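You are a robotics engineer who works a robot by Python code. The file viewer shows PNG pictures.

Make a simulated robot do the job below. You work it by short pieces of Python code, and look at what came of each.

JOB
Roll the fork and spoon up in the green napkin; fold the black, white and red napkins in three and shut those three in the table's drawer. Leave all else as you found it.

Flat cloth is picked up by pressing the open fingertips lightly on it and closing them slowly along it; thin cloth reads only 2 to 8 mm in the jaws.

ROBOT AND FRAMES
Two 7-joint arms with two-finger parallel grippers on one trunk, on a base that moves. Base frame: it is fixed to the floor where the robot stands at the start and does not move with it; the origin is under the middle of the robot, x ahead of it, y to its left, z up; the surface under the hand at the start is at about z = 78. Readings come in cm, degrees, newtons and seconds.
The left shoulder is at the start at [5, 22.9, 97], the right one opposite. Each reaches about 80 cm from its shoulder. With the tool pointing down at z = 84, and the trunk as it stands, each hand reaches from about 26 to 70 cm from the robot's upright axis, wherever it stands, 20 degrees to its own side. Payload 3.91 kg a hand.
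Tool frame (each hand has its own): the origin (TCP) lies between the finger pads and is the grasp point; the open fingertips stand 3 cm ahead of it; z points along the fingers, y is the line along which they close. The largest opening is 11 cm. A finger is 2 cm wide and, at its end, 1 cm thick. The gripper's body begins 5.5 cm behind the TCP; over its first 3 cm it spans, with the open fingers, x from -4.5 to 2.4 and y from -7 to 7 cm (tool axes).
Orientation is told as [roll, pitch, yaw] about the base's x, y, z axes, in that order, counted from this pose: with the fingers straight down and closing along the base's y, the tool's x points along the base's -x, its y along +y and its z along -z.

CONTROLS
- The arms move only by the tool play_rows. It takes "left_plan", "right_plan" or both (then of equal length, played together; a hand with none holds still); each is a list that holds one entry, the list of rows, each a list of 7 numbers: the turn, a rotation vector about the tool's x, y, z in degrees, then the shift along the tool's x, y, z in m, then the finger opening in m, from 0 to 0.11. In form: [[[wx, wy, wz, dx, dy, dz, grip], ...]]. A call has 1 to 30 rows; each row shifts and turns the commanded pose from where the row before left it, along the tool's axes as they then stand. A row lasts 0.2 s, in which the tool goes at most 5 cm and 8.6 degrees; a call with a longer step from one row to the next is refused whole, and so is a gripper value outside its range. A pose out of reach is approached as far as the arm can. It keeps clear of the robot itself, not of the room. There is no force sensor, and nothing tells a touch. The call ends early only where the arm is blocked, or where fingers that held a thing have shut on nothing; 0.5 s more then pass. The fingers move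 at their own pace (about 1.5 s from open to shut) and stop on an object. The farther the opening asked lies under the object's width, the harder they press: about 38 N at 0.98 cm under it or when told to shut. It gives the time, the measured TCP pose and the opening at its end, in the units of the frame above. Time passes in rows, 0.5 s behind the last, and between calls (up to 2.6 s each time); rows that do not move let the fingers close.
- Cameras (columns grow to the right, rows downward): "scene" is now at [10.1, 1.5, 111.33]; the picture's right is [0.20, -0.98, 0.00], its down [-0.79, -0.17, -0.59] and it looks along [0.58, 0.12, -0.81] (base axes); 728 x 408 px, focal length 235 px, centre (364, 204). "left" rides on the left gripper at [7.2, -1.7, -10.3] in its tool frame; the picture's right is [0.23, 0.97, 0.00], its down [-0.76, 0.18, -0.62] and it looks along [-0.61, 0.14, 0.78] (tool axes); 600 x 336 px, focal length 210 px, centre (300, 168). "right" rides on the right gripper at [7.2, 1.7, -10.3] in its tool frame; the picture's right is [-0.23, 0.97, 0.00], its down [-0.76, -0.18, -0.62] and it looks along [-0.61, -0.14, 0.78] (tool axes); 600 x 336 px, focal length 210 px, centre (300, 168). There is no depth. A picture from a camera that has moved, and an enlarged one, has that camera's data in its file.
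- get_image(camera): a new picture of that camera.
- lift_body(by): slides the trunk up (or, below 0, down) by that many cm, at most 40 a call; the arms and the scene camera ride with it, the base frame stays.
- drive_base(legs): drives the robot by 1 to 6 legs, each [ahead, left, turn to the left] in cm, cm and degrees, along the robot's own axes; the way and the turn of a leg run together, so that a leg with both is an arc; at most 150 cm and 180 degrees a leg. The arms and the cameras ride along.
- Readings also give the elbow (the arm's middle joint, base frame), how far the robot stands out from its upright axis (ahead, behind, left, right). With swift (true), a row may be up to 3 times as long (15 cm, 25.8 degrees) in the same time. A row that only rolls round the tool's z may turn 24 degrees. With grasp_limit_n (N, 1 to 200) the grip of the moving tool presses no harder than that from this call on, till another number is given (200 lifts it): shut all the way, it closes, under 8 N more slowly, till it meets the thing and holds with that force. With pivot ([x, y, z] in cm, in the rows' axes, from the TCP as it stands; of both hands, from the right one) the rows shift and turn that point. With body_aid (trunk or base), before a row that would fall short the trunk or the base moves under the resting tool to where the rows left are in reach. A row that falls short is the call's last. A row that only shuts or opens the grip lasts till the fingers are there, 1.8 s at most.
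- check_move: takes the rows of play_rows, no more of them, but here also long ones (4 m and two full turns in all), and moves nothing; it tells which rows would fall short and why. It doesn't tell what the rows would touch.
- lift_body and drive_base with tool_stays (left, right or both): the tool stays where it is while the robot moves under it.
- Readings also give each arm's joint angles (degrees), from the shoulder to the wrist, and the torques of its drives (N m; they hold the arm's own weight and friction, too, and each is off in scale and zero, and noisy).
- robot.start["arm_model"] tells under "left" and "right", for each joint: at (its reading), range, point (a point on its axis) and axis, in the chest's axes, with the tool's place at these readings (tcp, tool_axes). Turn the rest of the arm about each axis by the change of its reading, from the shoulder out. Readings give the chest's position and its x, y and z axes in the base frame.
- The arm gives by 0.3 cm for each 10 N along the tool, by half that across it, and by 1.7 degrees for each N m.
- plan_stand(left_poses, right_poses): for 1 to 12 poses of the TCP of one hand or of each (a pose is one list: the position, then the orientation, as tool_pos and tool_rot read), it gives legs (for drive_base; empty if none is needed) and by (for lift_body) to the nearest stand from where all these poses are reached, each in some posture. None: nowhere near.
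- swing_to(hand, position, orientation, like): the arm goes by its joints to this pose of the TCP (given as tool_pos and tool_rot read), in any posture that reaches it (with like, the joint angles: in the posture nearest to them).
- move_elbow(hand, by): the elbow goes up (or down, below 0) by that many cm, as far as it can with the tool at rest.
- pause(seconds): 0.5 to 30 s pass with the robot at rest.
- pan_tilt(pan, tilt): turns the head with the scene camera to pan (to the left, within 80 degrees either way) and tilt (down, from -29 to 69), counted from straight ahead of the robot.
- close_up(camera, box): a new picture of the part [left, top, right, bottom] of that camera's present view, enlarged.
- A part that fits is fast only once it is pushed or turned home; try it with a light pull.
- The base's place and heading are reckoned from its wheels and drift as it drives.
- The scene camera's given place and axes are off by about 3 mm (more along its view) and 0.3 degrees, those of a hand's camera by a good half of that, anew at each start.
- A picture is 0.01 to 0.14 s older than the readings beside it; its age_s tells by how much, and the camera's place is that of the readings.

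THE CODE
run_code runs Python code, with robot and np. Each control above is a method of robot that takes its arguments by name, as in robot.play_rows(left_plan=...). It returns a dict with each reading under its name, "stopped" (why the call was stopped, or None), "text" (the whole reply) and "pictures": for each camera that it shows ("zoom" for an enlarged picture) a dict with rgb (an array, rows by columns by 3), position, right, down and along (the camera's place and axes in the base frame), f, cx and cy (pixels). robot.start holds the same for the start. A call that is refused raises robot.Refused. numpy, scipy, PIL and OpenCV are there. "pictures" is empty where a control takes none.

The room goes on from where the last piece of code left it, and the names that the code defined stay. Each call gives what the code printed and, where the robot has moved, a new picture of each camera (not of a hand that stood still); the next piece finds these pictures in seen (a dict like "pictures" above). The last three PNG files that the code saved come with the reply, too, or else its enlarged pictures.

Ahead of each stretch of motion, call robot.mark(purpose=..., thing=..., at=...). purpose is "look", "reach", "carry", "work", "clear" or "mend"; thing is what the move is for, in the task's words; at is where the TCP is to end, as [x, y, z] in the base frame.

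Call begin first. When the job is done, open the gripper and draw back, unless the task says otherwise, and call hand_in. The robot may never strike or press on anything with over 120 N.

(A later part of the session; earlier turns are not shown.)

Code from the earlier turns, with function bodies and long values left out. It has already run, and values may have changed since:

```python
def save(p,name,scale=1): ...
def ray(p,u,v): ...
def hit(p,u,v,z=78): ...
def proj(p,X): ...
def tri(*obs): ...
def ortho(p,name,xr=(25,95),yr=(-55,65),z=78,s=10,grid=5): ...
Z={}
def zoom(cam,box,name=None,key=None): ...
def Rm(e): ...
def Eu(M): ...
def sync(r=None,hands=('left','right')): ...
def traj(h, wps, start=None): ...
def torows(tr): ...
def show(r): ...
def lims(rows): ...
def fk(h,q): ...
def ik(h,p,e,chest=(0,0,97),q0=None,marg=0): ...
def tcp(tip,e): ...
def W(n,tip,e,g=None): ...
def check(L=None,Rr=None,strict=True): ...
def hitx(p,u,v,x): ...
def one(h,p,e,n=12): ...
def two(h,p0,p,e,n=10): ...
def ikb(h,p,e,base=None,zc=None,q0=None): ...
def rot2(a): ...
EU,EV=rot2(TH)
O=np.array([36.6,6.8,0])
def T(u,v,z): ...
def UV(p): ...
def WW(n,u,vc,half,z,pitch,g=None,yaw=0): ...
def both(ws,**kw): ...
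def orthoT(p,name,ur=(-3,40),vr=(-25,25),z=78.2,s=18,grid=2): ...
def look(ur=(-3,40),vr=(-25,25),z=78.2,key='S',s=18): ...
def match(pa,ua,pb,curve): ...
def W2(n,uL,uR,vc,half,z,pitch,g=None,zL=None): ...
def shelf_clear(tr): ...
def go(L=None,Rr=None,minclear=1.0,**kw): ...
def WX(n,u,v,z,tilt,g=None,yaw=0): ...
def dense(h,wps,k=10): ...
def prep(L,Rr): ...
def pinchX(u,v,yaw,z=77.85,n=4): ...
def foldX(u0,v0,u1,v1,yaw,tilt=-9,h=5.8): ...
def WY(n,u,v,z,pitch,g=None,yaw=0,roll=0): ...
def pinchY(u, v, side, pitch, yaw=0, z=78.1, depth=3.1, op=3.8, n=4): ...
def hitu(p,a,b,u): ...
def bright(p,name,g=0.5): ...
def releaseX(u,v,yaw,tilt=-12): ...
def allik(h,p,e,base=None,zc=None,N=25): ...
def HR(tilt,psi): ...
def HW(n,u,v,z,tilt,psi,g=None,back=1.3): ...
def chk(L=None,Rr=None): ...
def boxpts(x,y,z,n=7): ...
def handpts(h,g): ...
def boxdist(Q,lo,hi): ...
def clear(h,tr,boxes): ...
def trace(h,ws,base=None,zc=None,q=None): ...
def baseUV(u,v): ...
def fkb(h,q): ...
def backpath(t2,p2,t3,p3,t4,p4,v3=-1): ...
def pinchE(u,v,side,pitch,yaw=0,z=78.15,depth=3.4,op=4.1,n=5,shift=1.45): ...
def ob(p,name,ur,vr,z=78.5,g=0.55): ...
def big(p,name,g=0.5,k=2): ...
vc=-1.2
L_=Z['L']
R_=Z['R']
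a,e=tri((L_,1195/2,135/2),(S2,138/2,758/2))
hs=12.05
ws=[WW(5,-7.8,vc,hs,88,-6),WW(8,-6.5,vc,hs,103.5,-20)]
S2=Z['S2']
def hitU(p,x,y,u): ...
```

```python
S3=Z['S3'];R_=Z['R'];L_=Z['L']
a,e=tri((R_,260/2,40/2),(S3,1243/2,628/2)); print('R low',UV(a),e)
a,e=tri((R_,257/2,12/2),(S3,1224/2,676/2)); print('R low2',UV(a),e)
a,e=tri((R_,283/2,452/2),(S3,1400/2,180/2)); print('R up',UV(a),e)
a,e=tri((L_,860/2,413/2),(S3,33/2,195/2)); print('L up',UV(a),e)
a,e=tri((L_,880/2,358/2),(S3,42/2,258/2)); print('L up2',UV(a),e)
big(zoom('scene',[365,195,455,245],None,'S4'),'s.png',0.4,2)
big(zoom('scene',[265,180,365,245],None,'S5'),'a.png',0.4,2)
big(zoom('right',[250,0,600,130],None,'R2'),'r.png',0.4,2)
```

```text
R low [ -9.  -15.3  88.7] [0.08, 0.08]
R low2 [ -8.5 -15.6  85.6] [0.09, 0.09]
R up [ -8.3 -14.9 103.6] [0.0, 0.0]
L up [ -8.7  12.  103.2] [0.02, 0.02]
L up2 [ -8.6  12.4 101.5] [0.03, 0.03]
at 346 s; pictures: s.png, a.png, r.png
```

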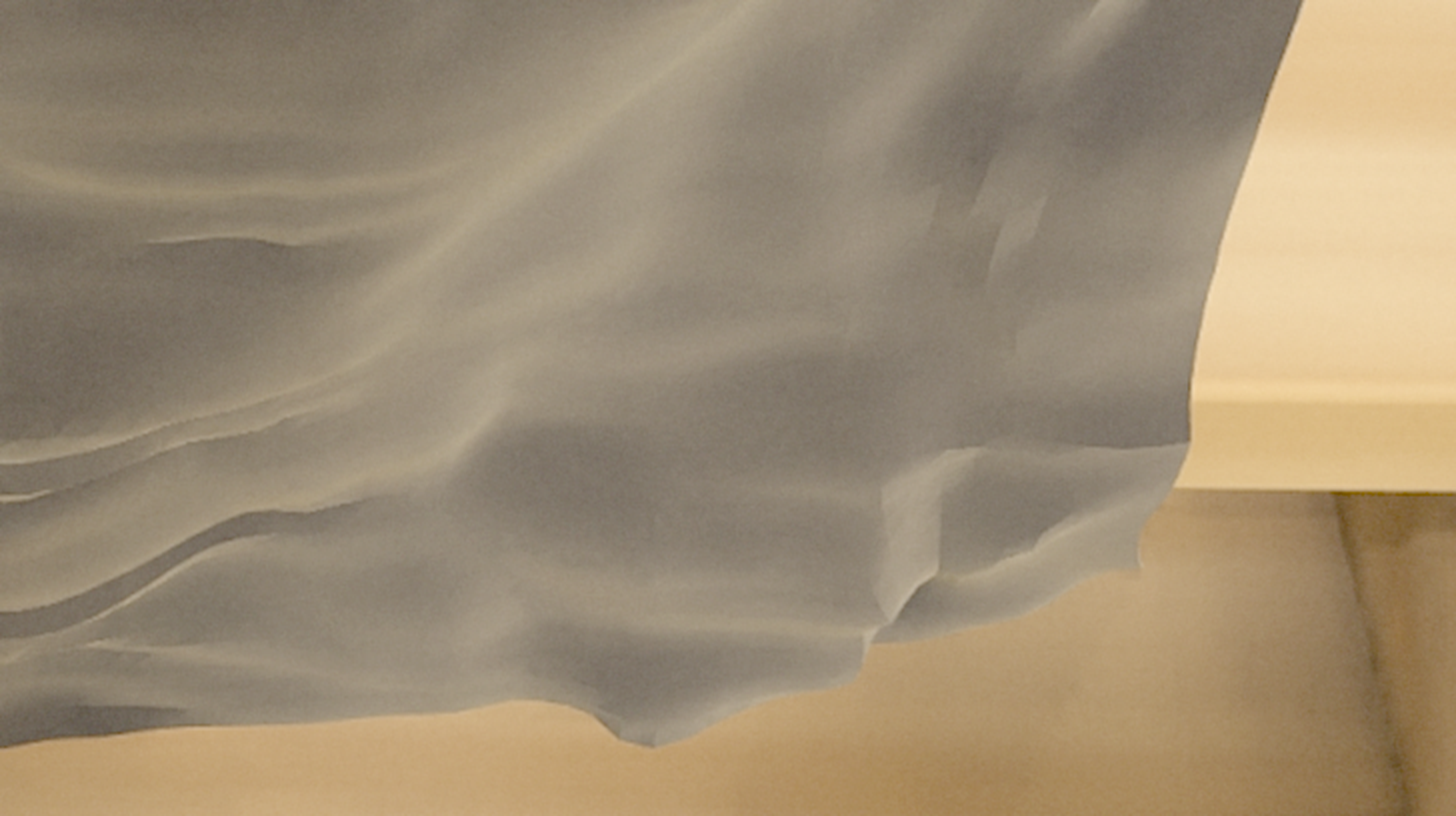

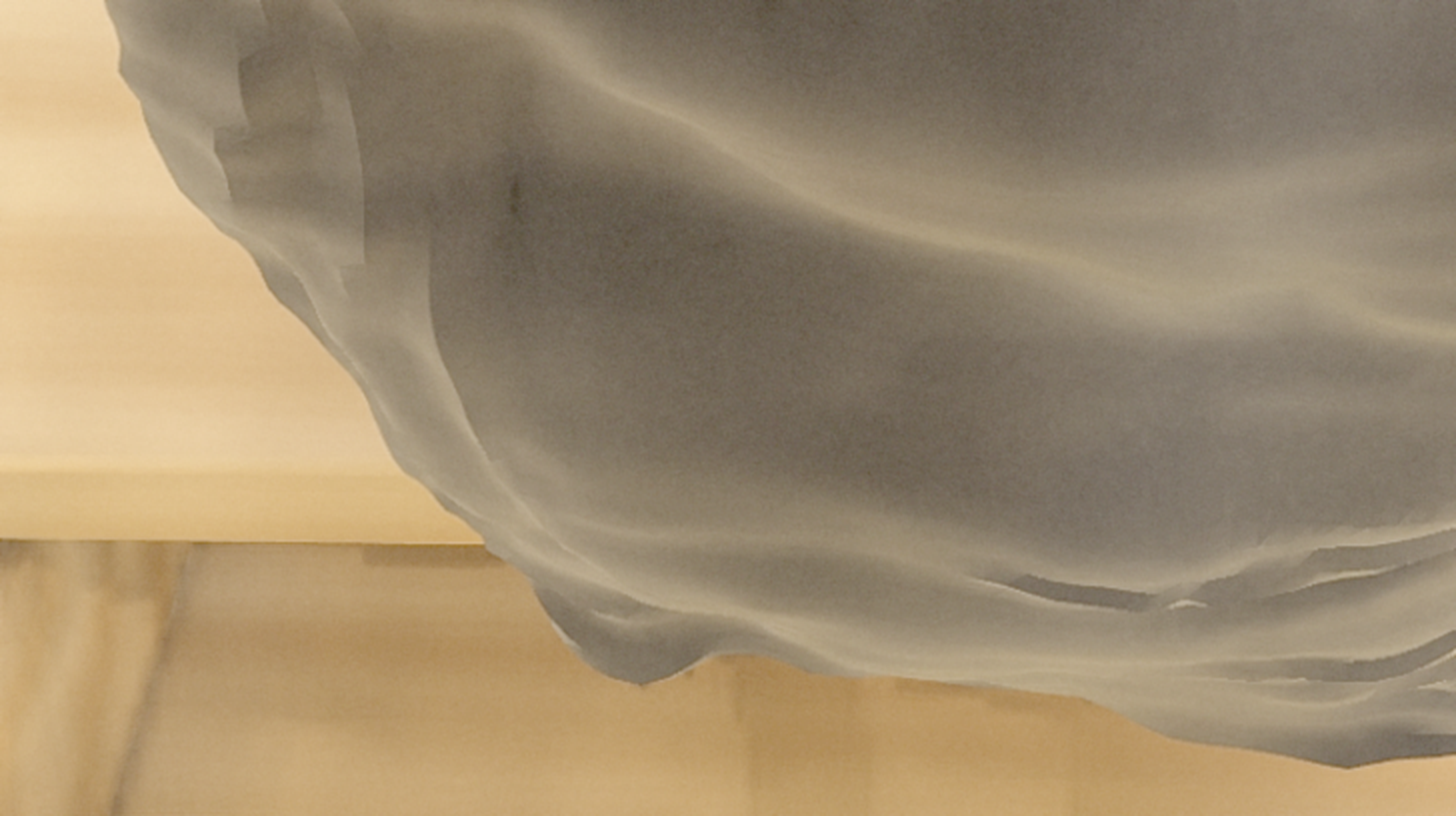

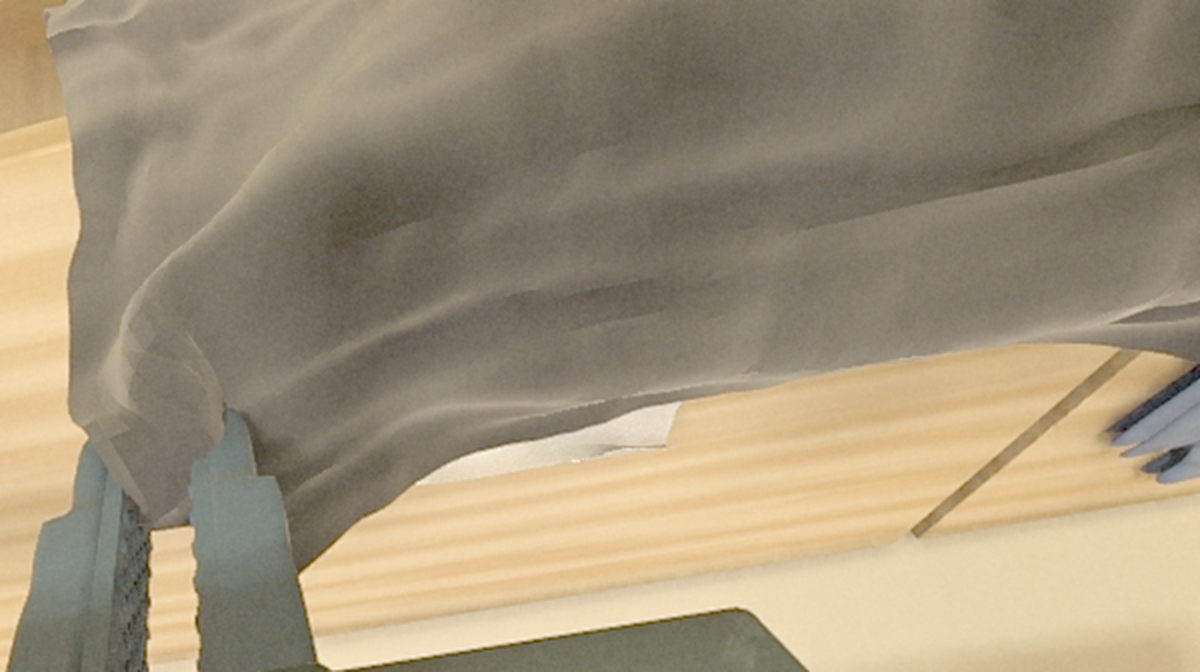

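```python
ws=[WW(4,0,vc,hs,105.0,-20),WW(7,19.6,vc,hs,104.6,-20),WW(4,19.6,vc,hs,103.5,-20)]
robot.mark(purpose='mend',thing='black napkin',at=list(T(2.8,vc+hs,82.5)))
both(ws)
S2=zoom('scene',[280,70,450,215],None,'S2'); big(S2,'s.png',0.5,2)
big(zoom('right',[200,0,480,180],None,'R'),'r.png',0.45)
```

```text
t 349.8 stopped None
  left [54.76, 18.27, 106.39] [0.1, -20.0, 2.1] w 1.01 | cmd [ 54.72  18.39 106.32] [  0.  -20.    2.3] | q [112.3, 20.5, -101.0, 65.8, 96.3, -81.5, 43.9]
  right [55.65, -5.74, 106.3] [0.3, -20.1, 2.2] w 1.07 | cmd [ 55.69  -5.69 106.32] [  0.  -20.    2.3] | q [103.0, 20.3, -84.0, 66.5, -97.5, 90.6, -133.6]
at 351 s; pictures: scene, right, left, s.png, r.png
```

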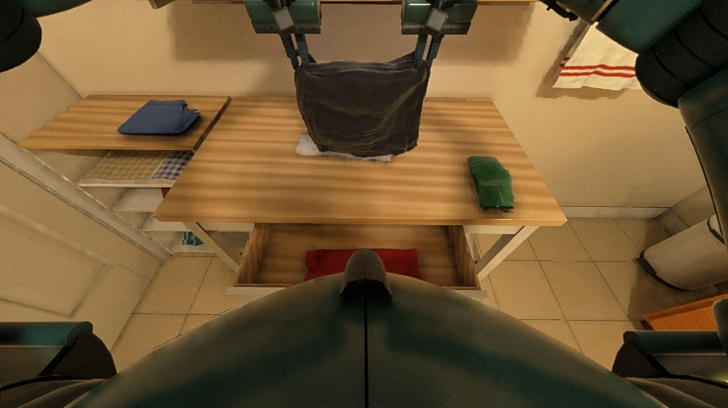

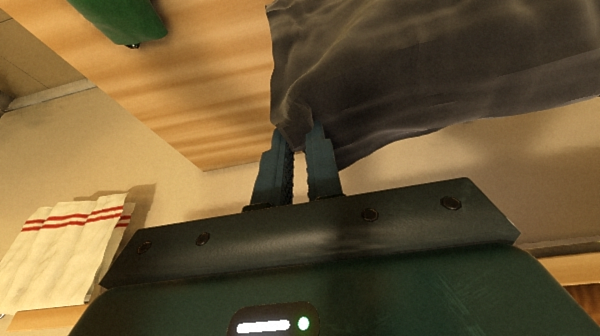

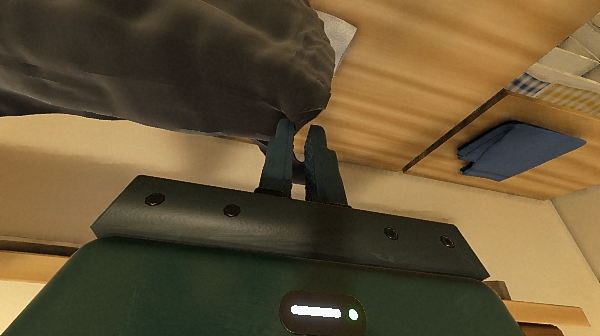

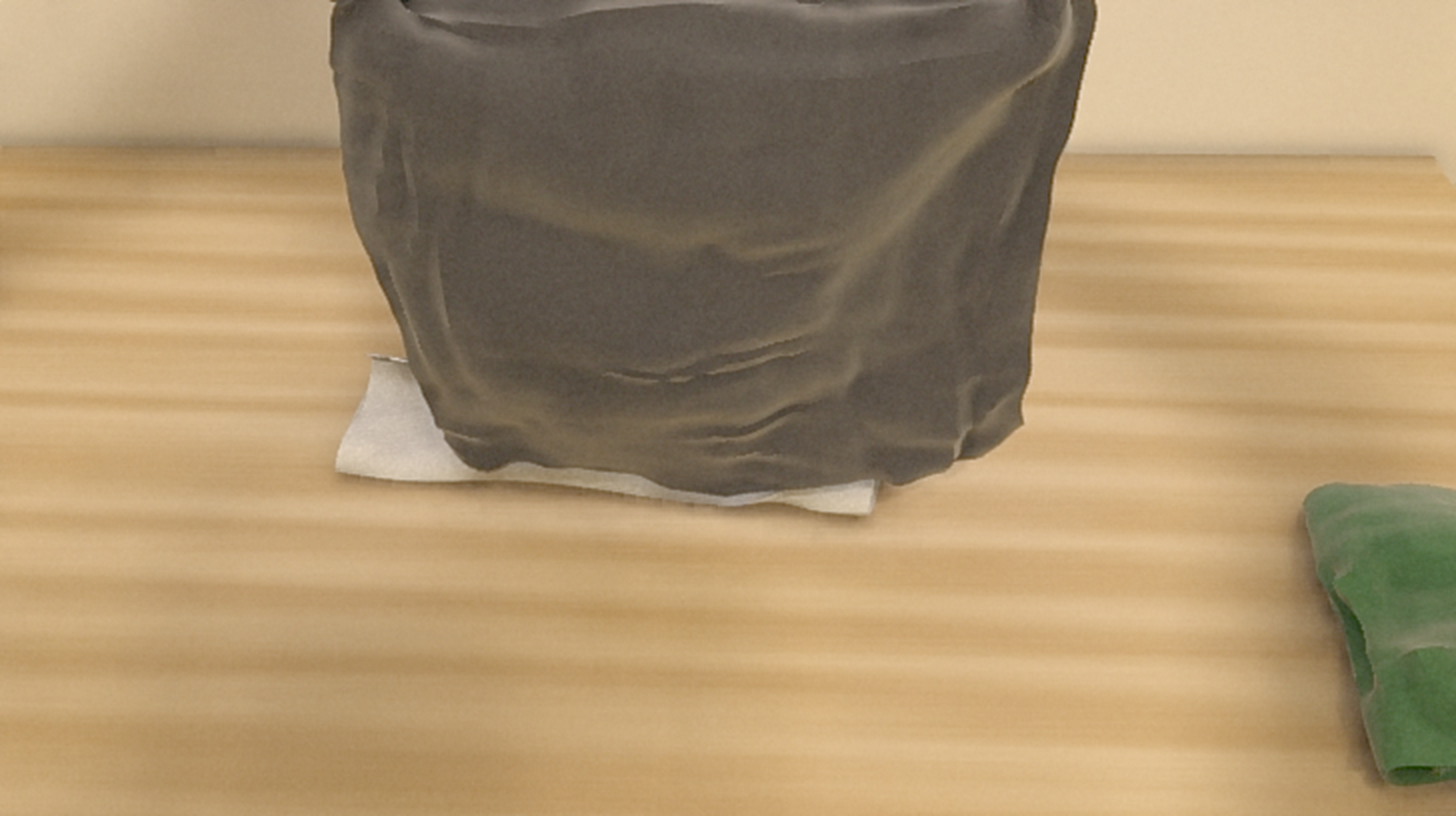

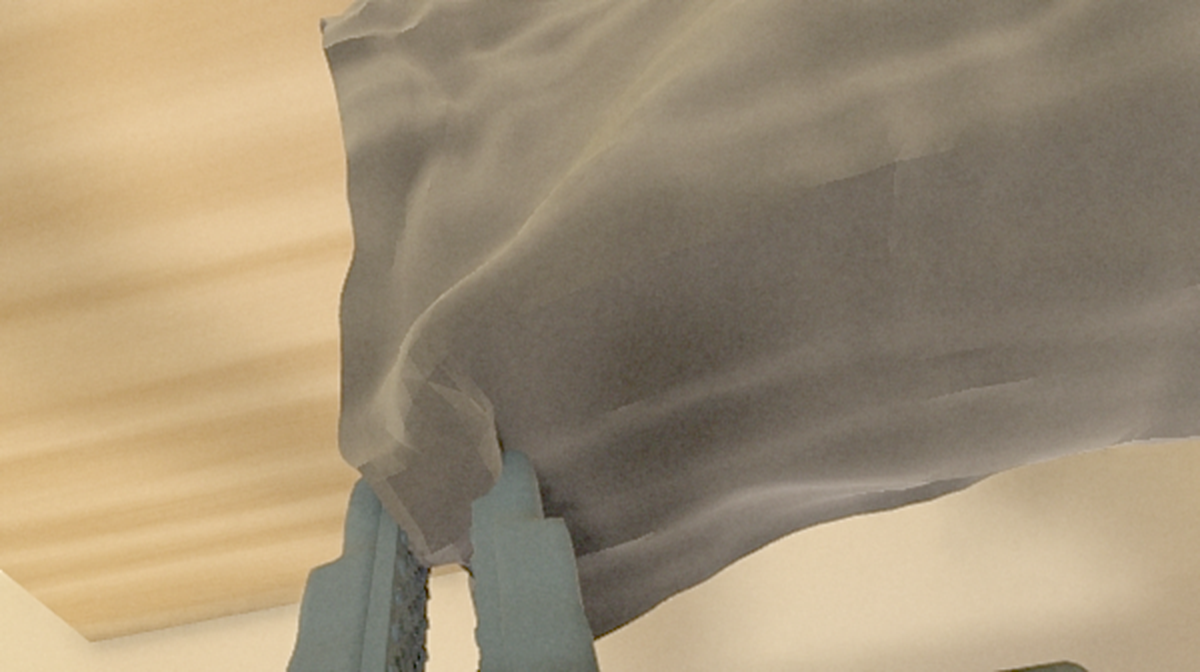

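```python
S3m=dict(Z['S3']); S3m['position']=np.array(S3m['position'])+26.1*EU
for nm,a_,b_ in [('Lb',(358,708),(487,470)),('Mb',(742,752),(730,495)),('Rb',(1018,751),(897,486)),('Rc',(1224,676),(1024,424)),('Rk',(1243,628),(1027,395)),('wr',(650,668),(665,380))]:
    a,e=tri((S3m,a_[0]/2,a_[1]/2),(Z['S2'],b_[0]/2,b_[1]/2)); print(nm,UV(a),e)
```

```text
Lb [19.1 10.1 80.9] [0.02, 0.02]
Mb [17.9 -2.1 80.4] [0.01, 0.01]
Rb [ 17.4 -10.3  81.5] [0.11, 0.11]
Rc [ 18.1 -16.   84.6] [0.07, 0.07]
Rk [ 19.1 -16.2  85.6] [0.27, 0.27]
wr [15.7  0.6 88.7] [0.21, 0.21]
at 351 s; pictures: none, as the robot has not moved
```

```python
ws=[WW(3,18.0,vc,hs,100.2,-19),WW(12,2.6,vc,hs,85.0,-6)]
both(ws)
S2=zoom('scene',[270,125,460,235],None,'S2'); big(S2,'s.png',0.5,2)
big(zoom('right',[200,0,600,224],None,'R'),'r.png',0.45); big(zoom('left',[0,0,400,224],None,'L'),'l.png',0.45)
```

```text
t 354.3 stopped None
  left [38.42, 17.66, 87.99] [0.3, -6.0, 2.1] w 1.01 | cmd [38.45 17.73 87.98] [ 0.  -6.   2.3] | q [102.8, 34.3, -110.9, 106.2, 90.7, -72.2, 70.0]
  right [39.35, -6.45, 87.95] [-0.1, -5.9, 2.4] w 1.07 | cmd [39.42 -6.35 87.98] [ 0.  -6.   2.3] | q [87.3, 35.2, -91.7, 105.9, -98.7, 85.7, -108.4]
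at 355 s; pictures: scene, right, left, s.png, r.png, l.png
```

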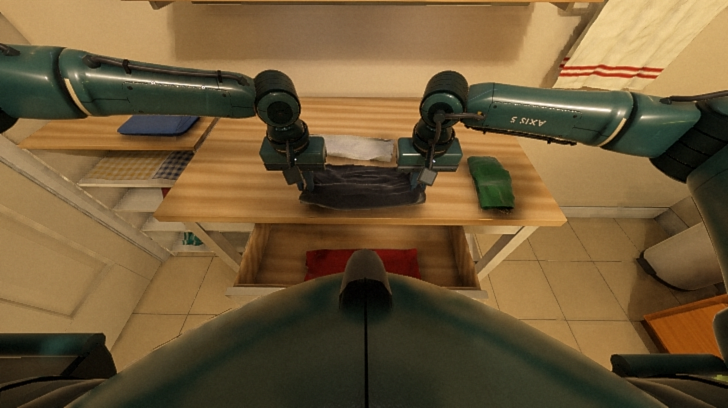

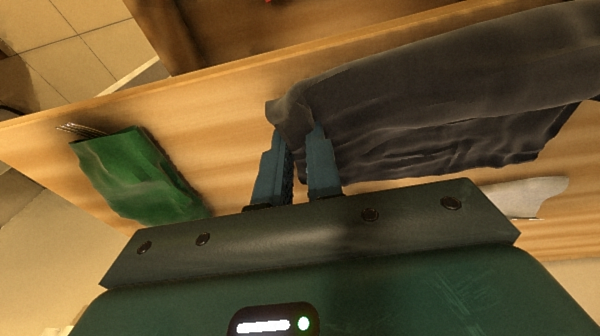

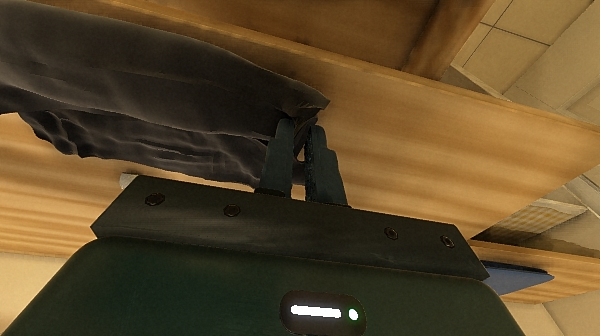

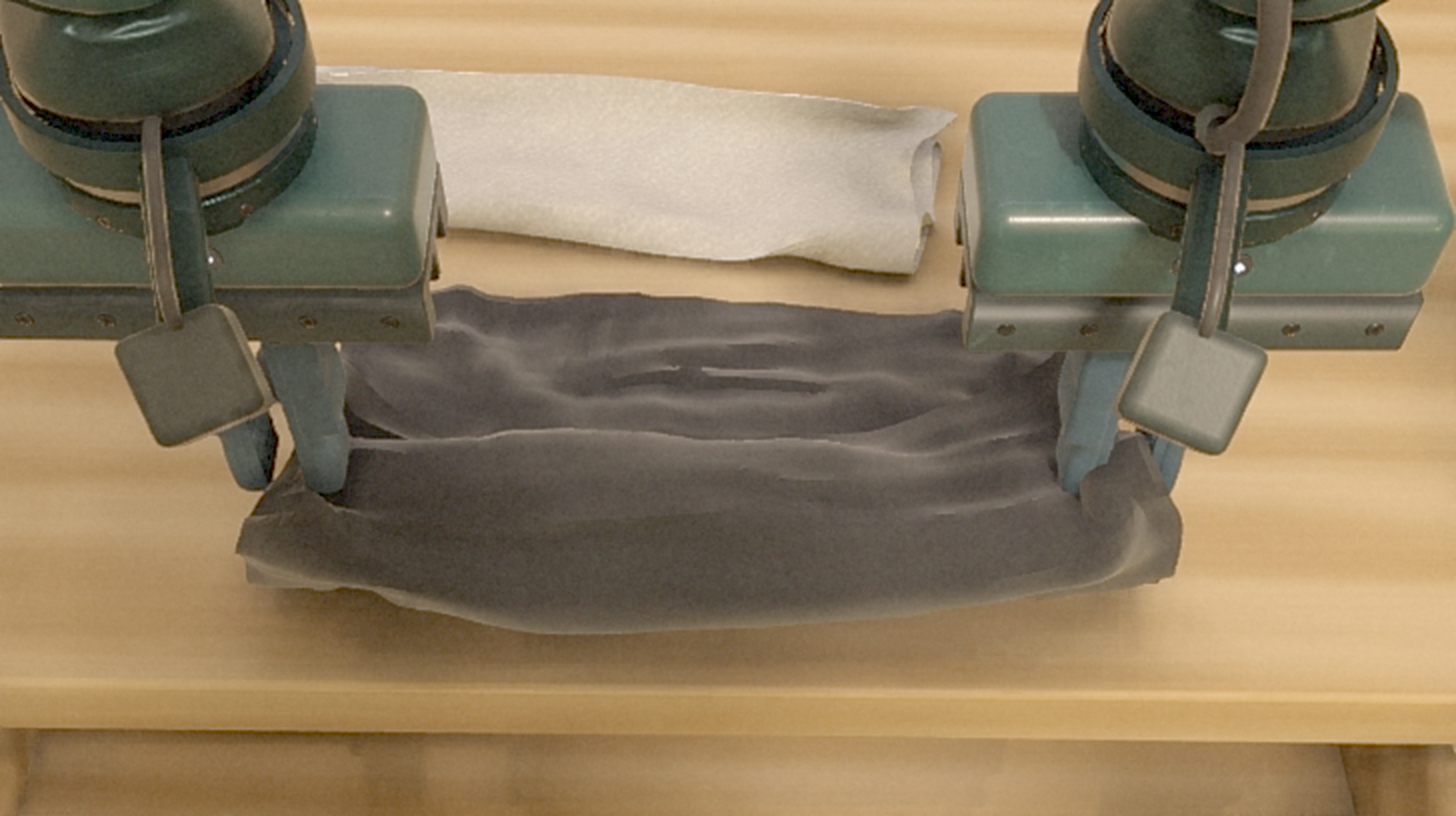

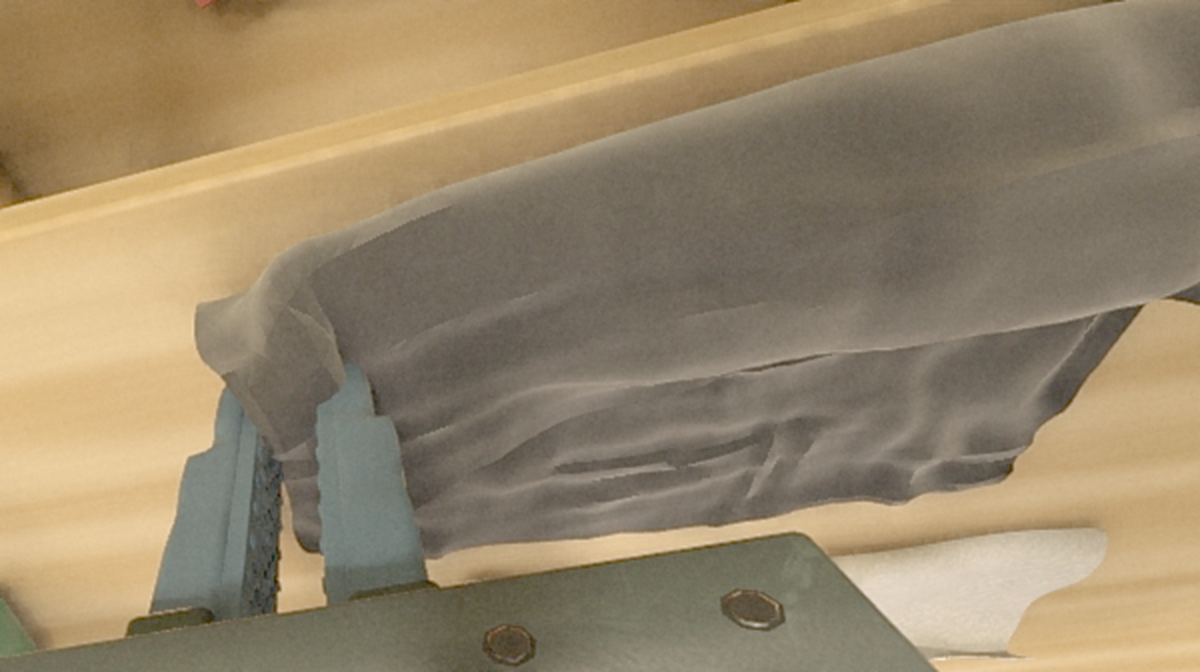

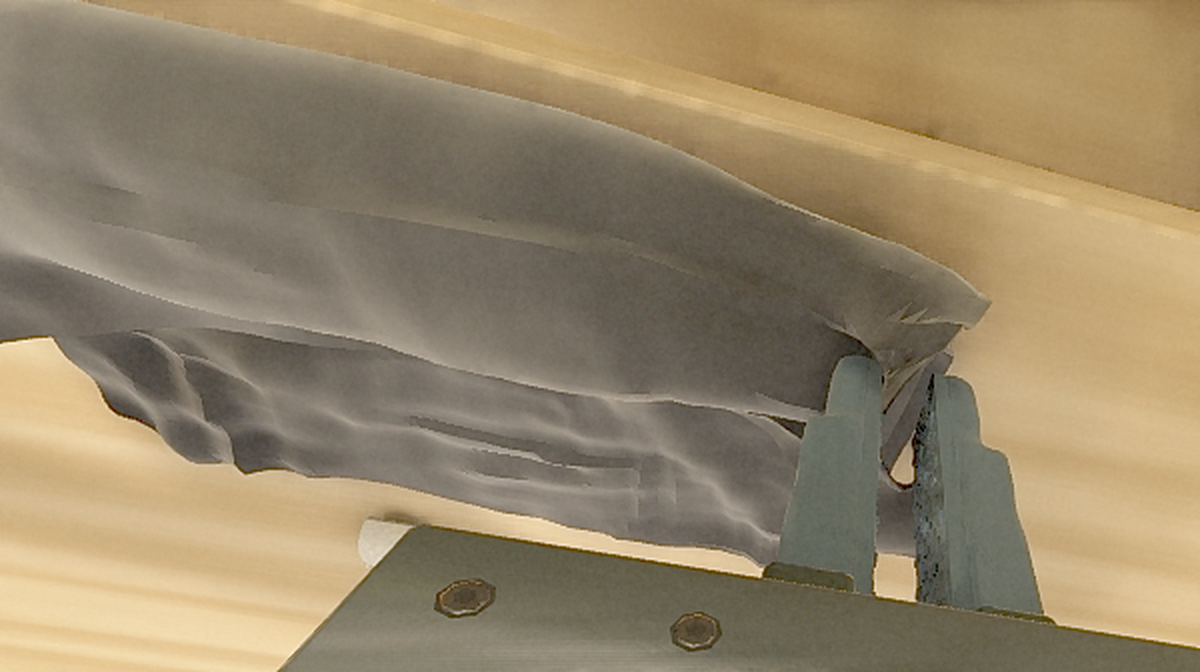

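```python
ws=[WW(4,5.6,vc,hs-0.1,82.8,-6),WW(5,2.8,vc,hs-0.3,79.6,-4)]
both(ws)
S2=zoom('scene',[270,135,460,235],None,'S2'); big(S2,'s.png',0.5,2)
big(zoom('right',[200,0,600,224],None,'R'),'r.png',0.45); big(zoom('left',[0,0,400,224],None,'L'),'l.png',0.45)
```

```text
t 356.9 stopped None
  left [38.78, 17.44, 82.58] [0.2, -4.2, 2.1] w 1.01 | cmd [38.77 17.45 82.59] [ 0.  -4.   2.3] | q [96.0, 32.2, -112.5, 101.9, 86.8, -68.8, 69.4]
  right [39.68, -6.08, 82.62] [-0.1, -3.8, 2.4] w 1.07 | cmd [39.71 -6.04 82.59] [ 0.  -4.   2.3] | q [81.9, 33.2, -94.4, 101.5, -102.1, 81.5, -110.1]
at 357 s; pictures: scene, right, left, s.png, r.png, l.png
```

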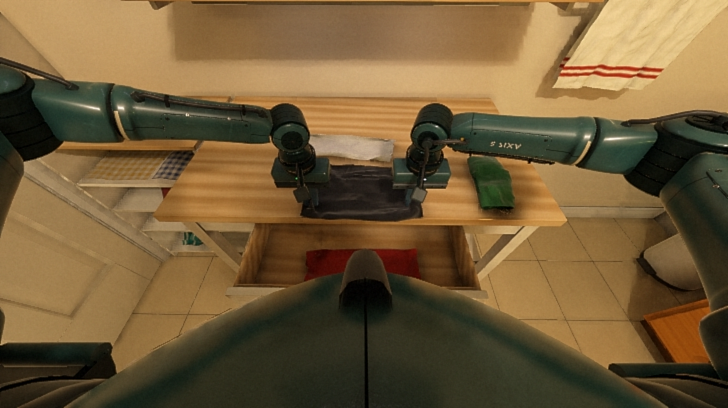

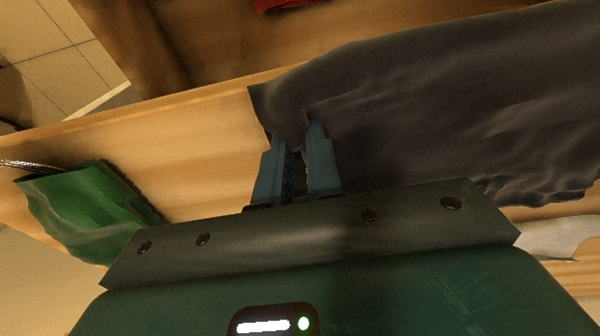

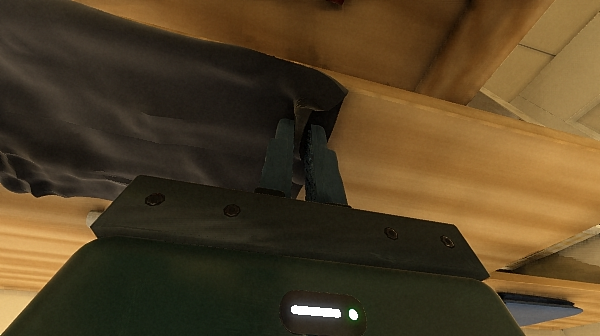

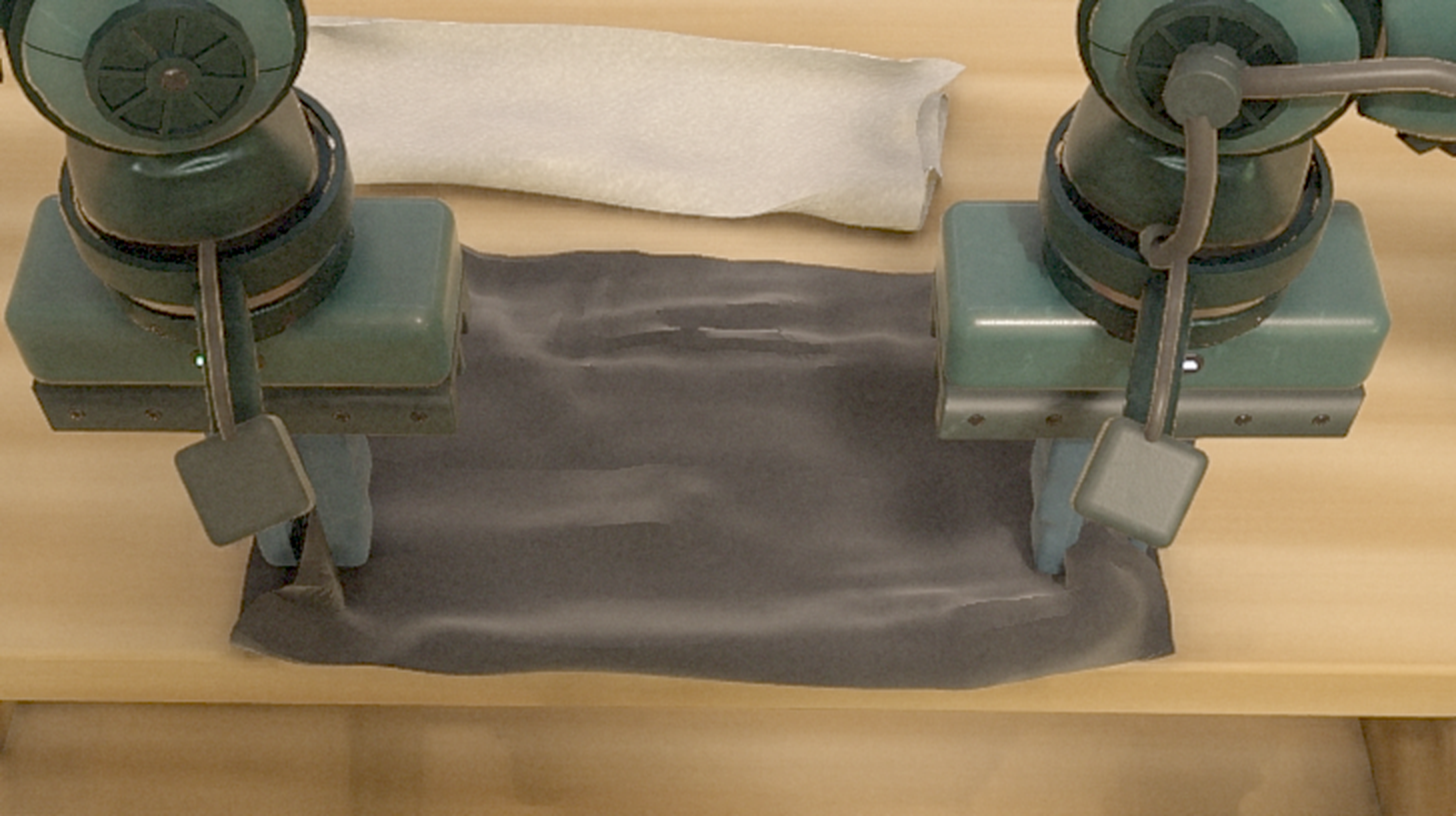

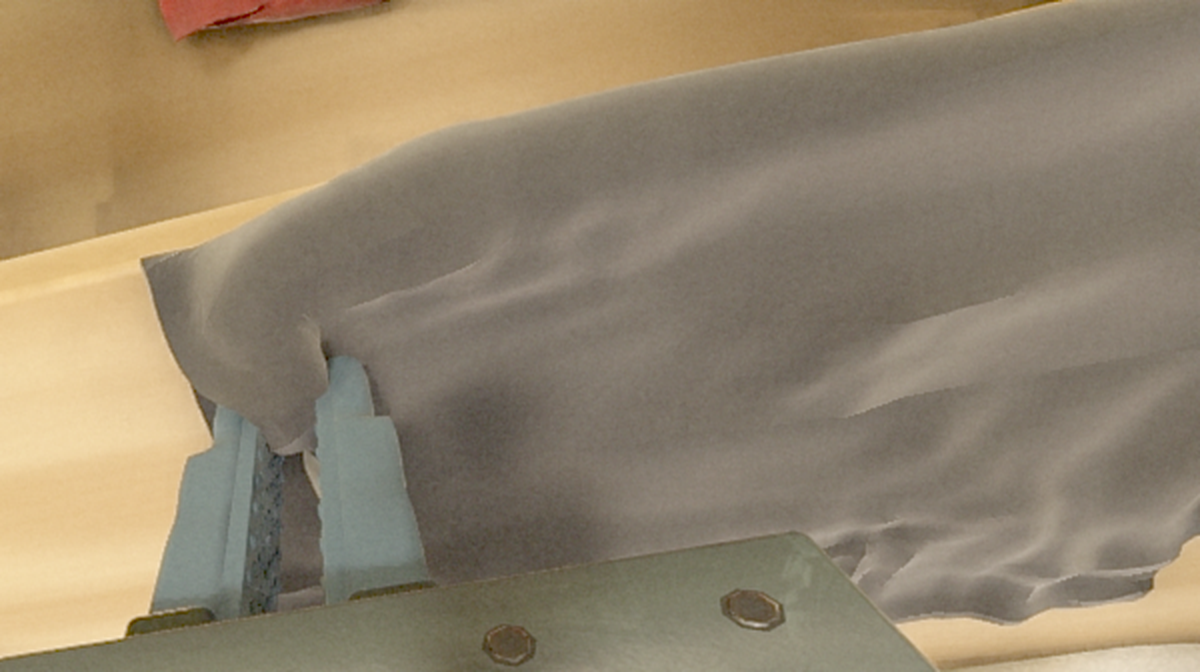

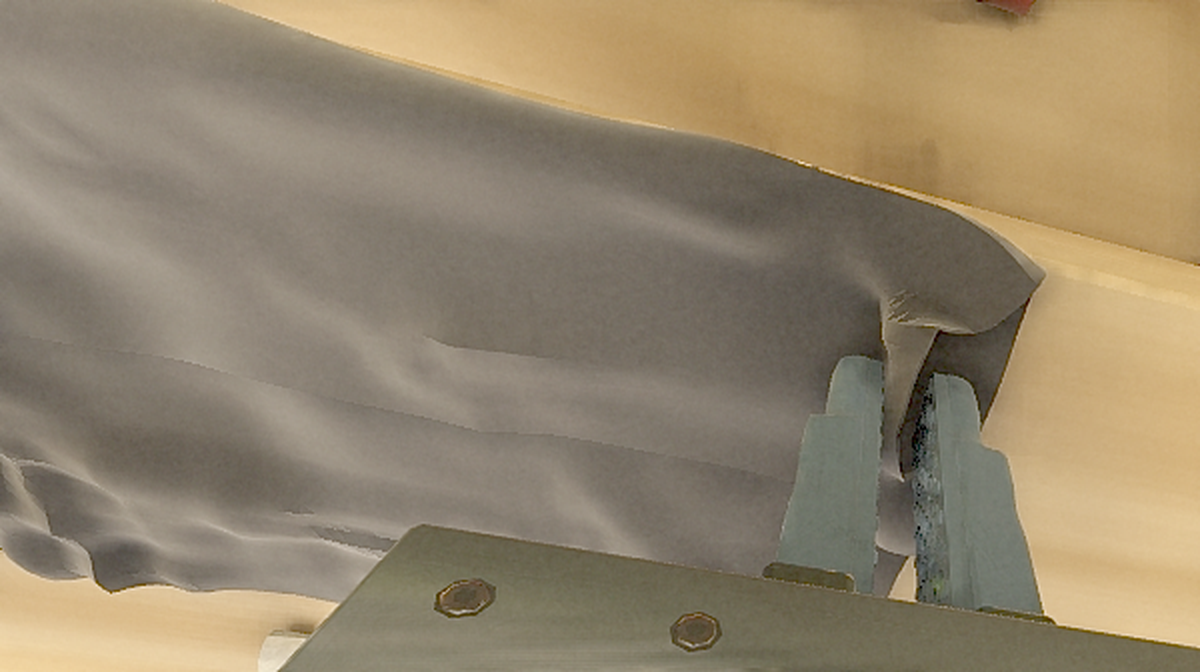

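```python
robot.mark(purpose='mend',thing='black napkin',at=list(T(8,vc+hs+3,91)))
both([WW(4,2.8,vc,hs+1.3,79.6,-4,3.8),WW(3,2.8,vc,hs+2.8,80.3,-4,4.0),WW(5,10,vc,hs+3.0,87,-8,4.0)])
S2=zoom('scene',[275,140,455,235],None,'S2'); big(S2,'s.png',0.45,2)
big(zoom('right',[200,0,600,224],None,'R'),'r.png',0.45); big(zoom('left',[0,0,400,224],None,'L'),'l.png',0.45)
```

```text
t 359.8 stopped None
  left [45.68, 20.99, 90.05] [0.1, -7.9, 2.0] w 4.09 | cmd [45.62 21.02 89.97] [ 0.  -8.   2.3] | q [102.6, 33.2, -109.3, 90.4, 94.0, -73.3, 55.2]
  right [46.79, -9.09, 89.96] [0.1, -7.9, 2.1] w 4.12 | cmd [46.83 -9.05 89.97] [ 0.  -8.   2.3] | q [88.8, 34.1, -89.8, 91.1, -97.6, 85.3, -122.0]
at 360 s; pictures: scene, right, left, s.png, r.png, l.png
```

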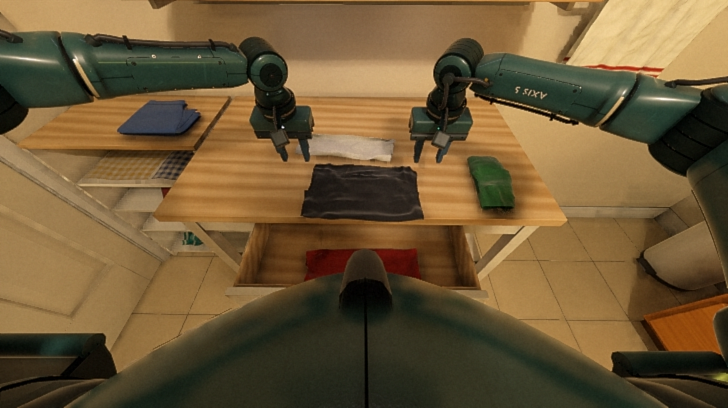

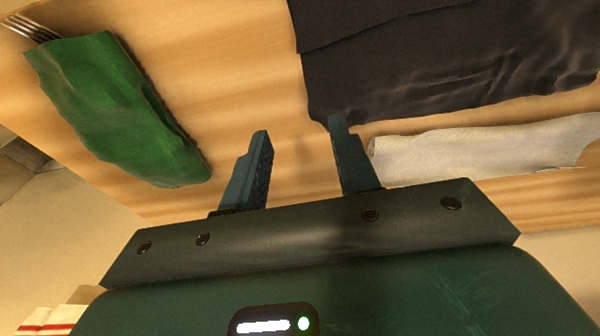

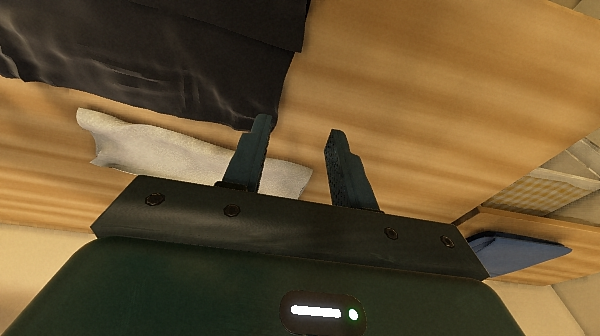

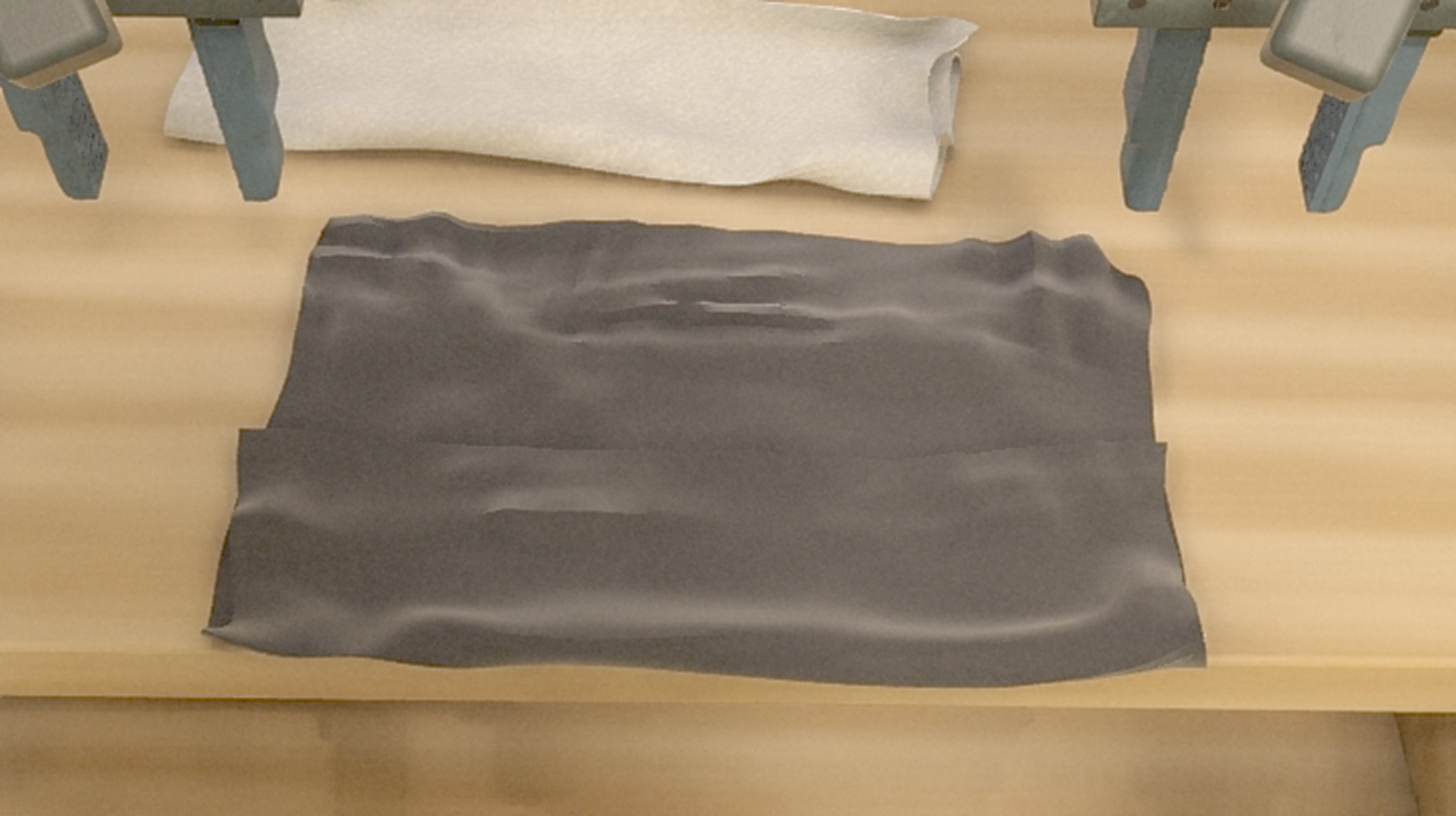

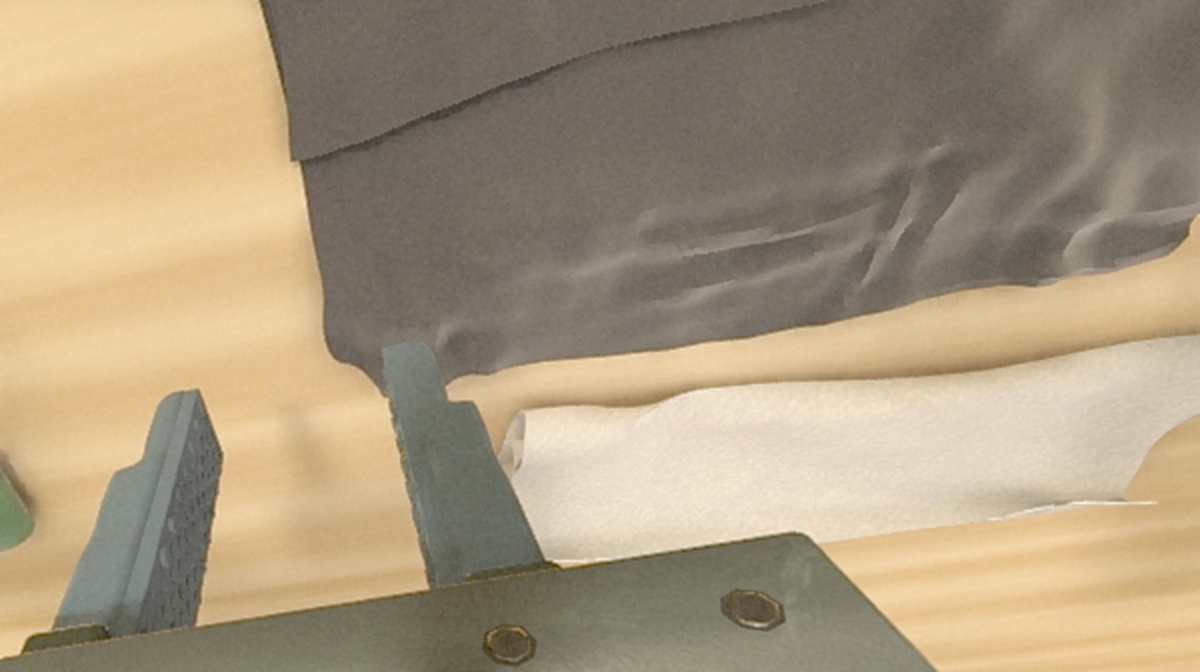

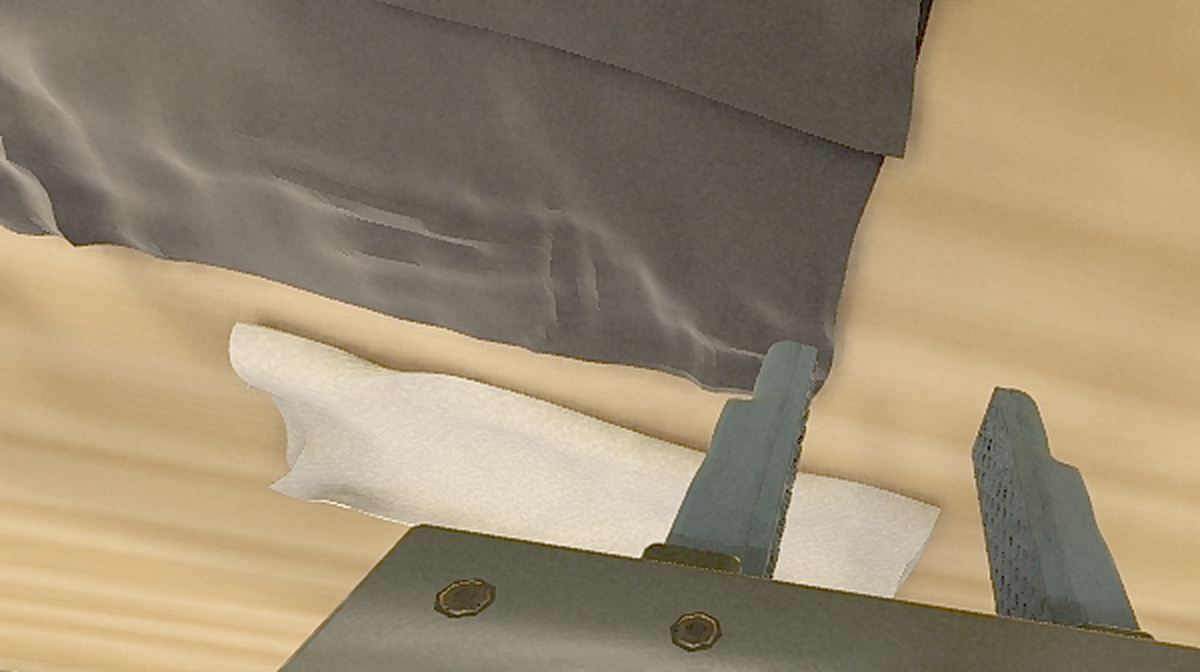

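```python
q=dict(Z['S2']); q['rgb']=((np.asarray(q['rgb'])/255.)**0.45*255).astype(np.uint8); orthoT(q,'b.png',(-4,24),(-20,18),78.4,s=30,grid=2)
big(zoom('scene',[395,155,425,185],None,'C1'),'r.png',0.4,2); big(zoom('scene',[305,155,335,185],None,'C2'),'l.png',0.4,2)
```

```text
at 360 s; pictures: b.png, r.png, l.png
```

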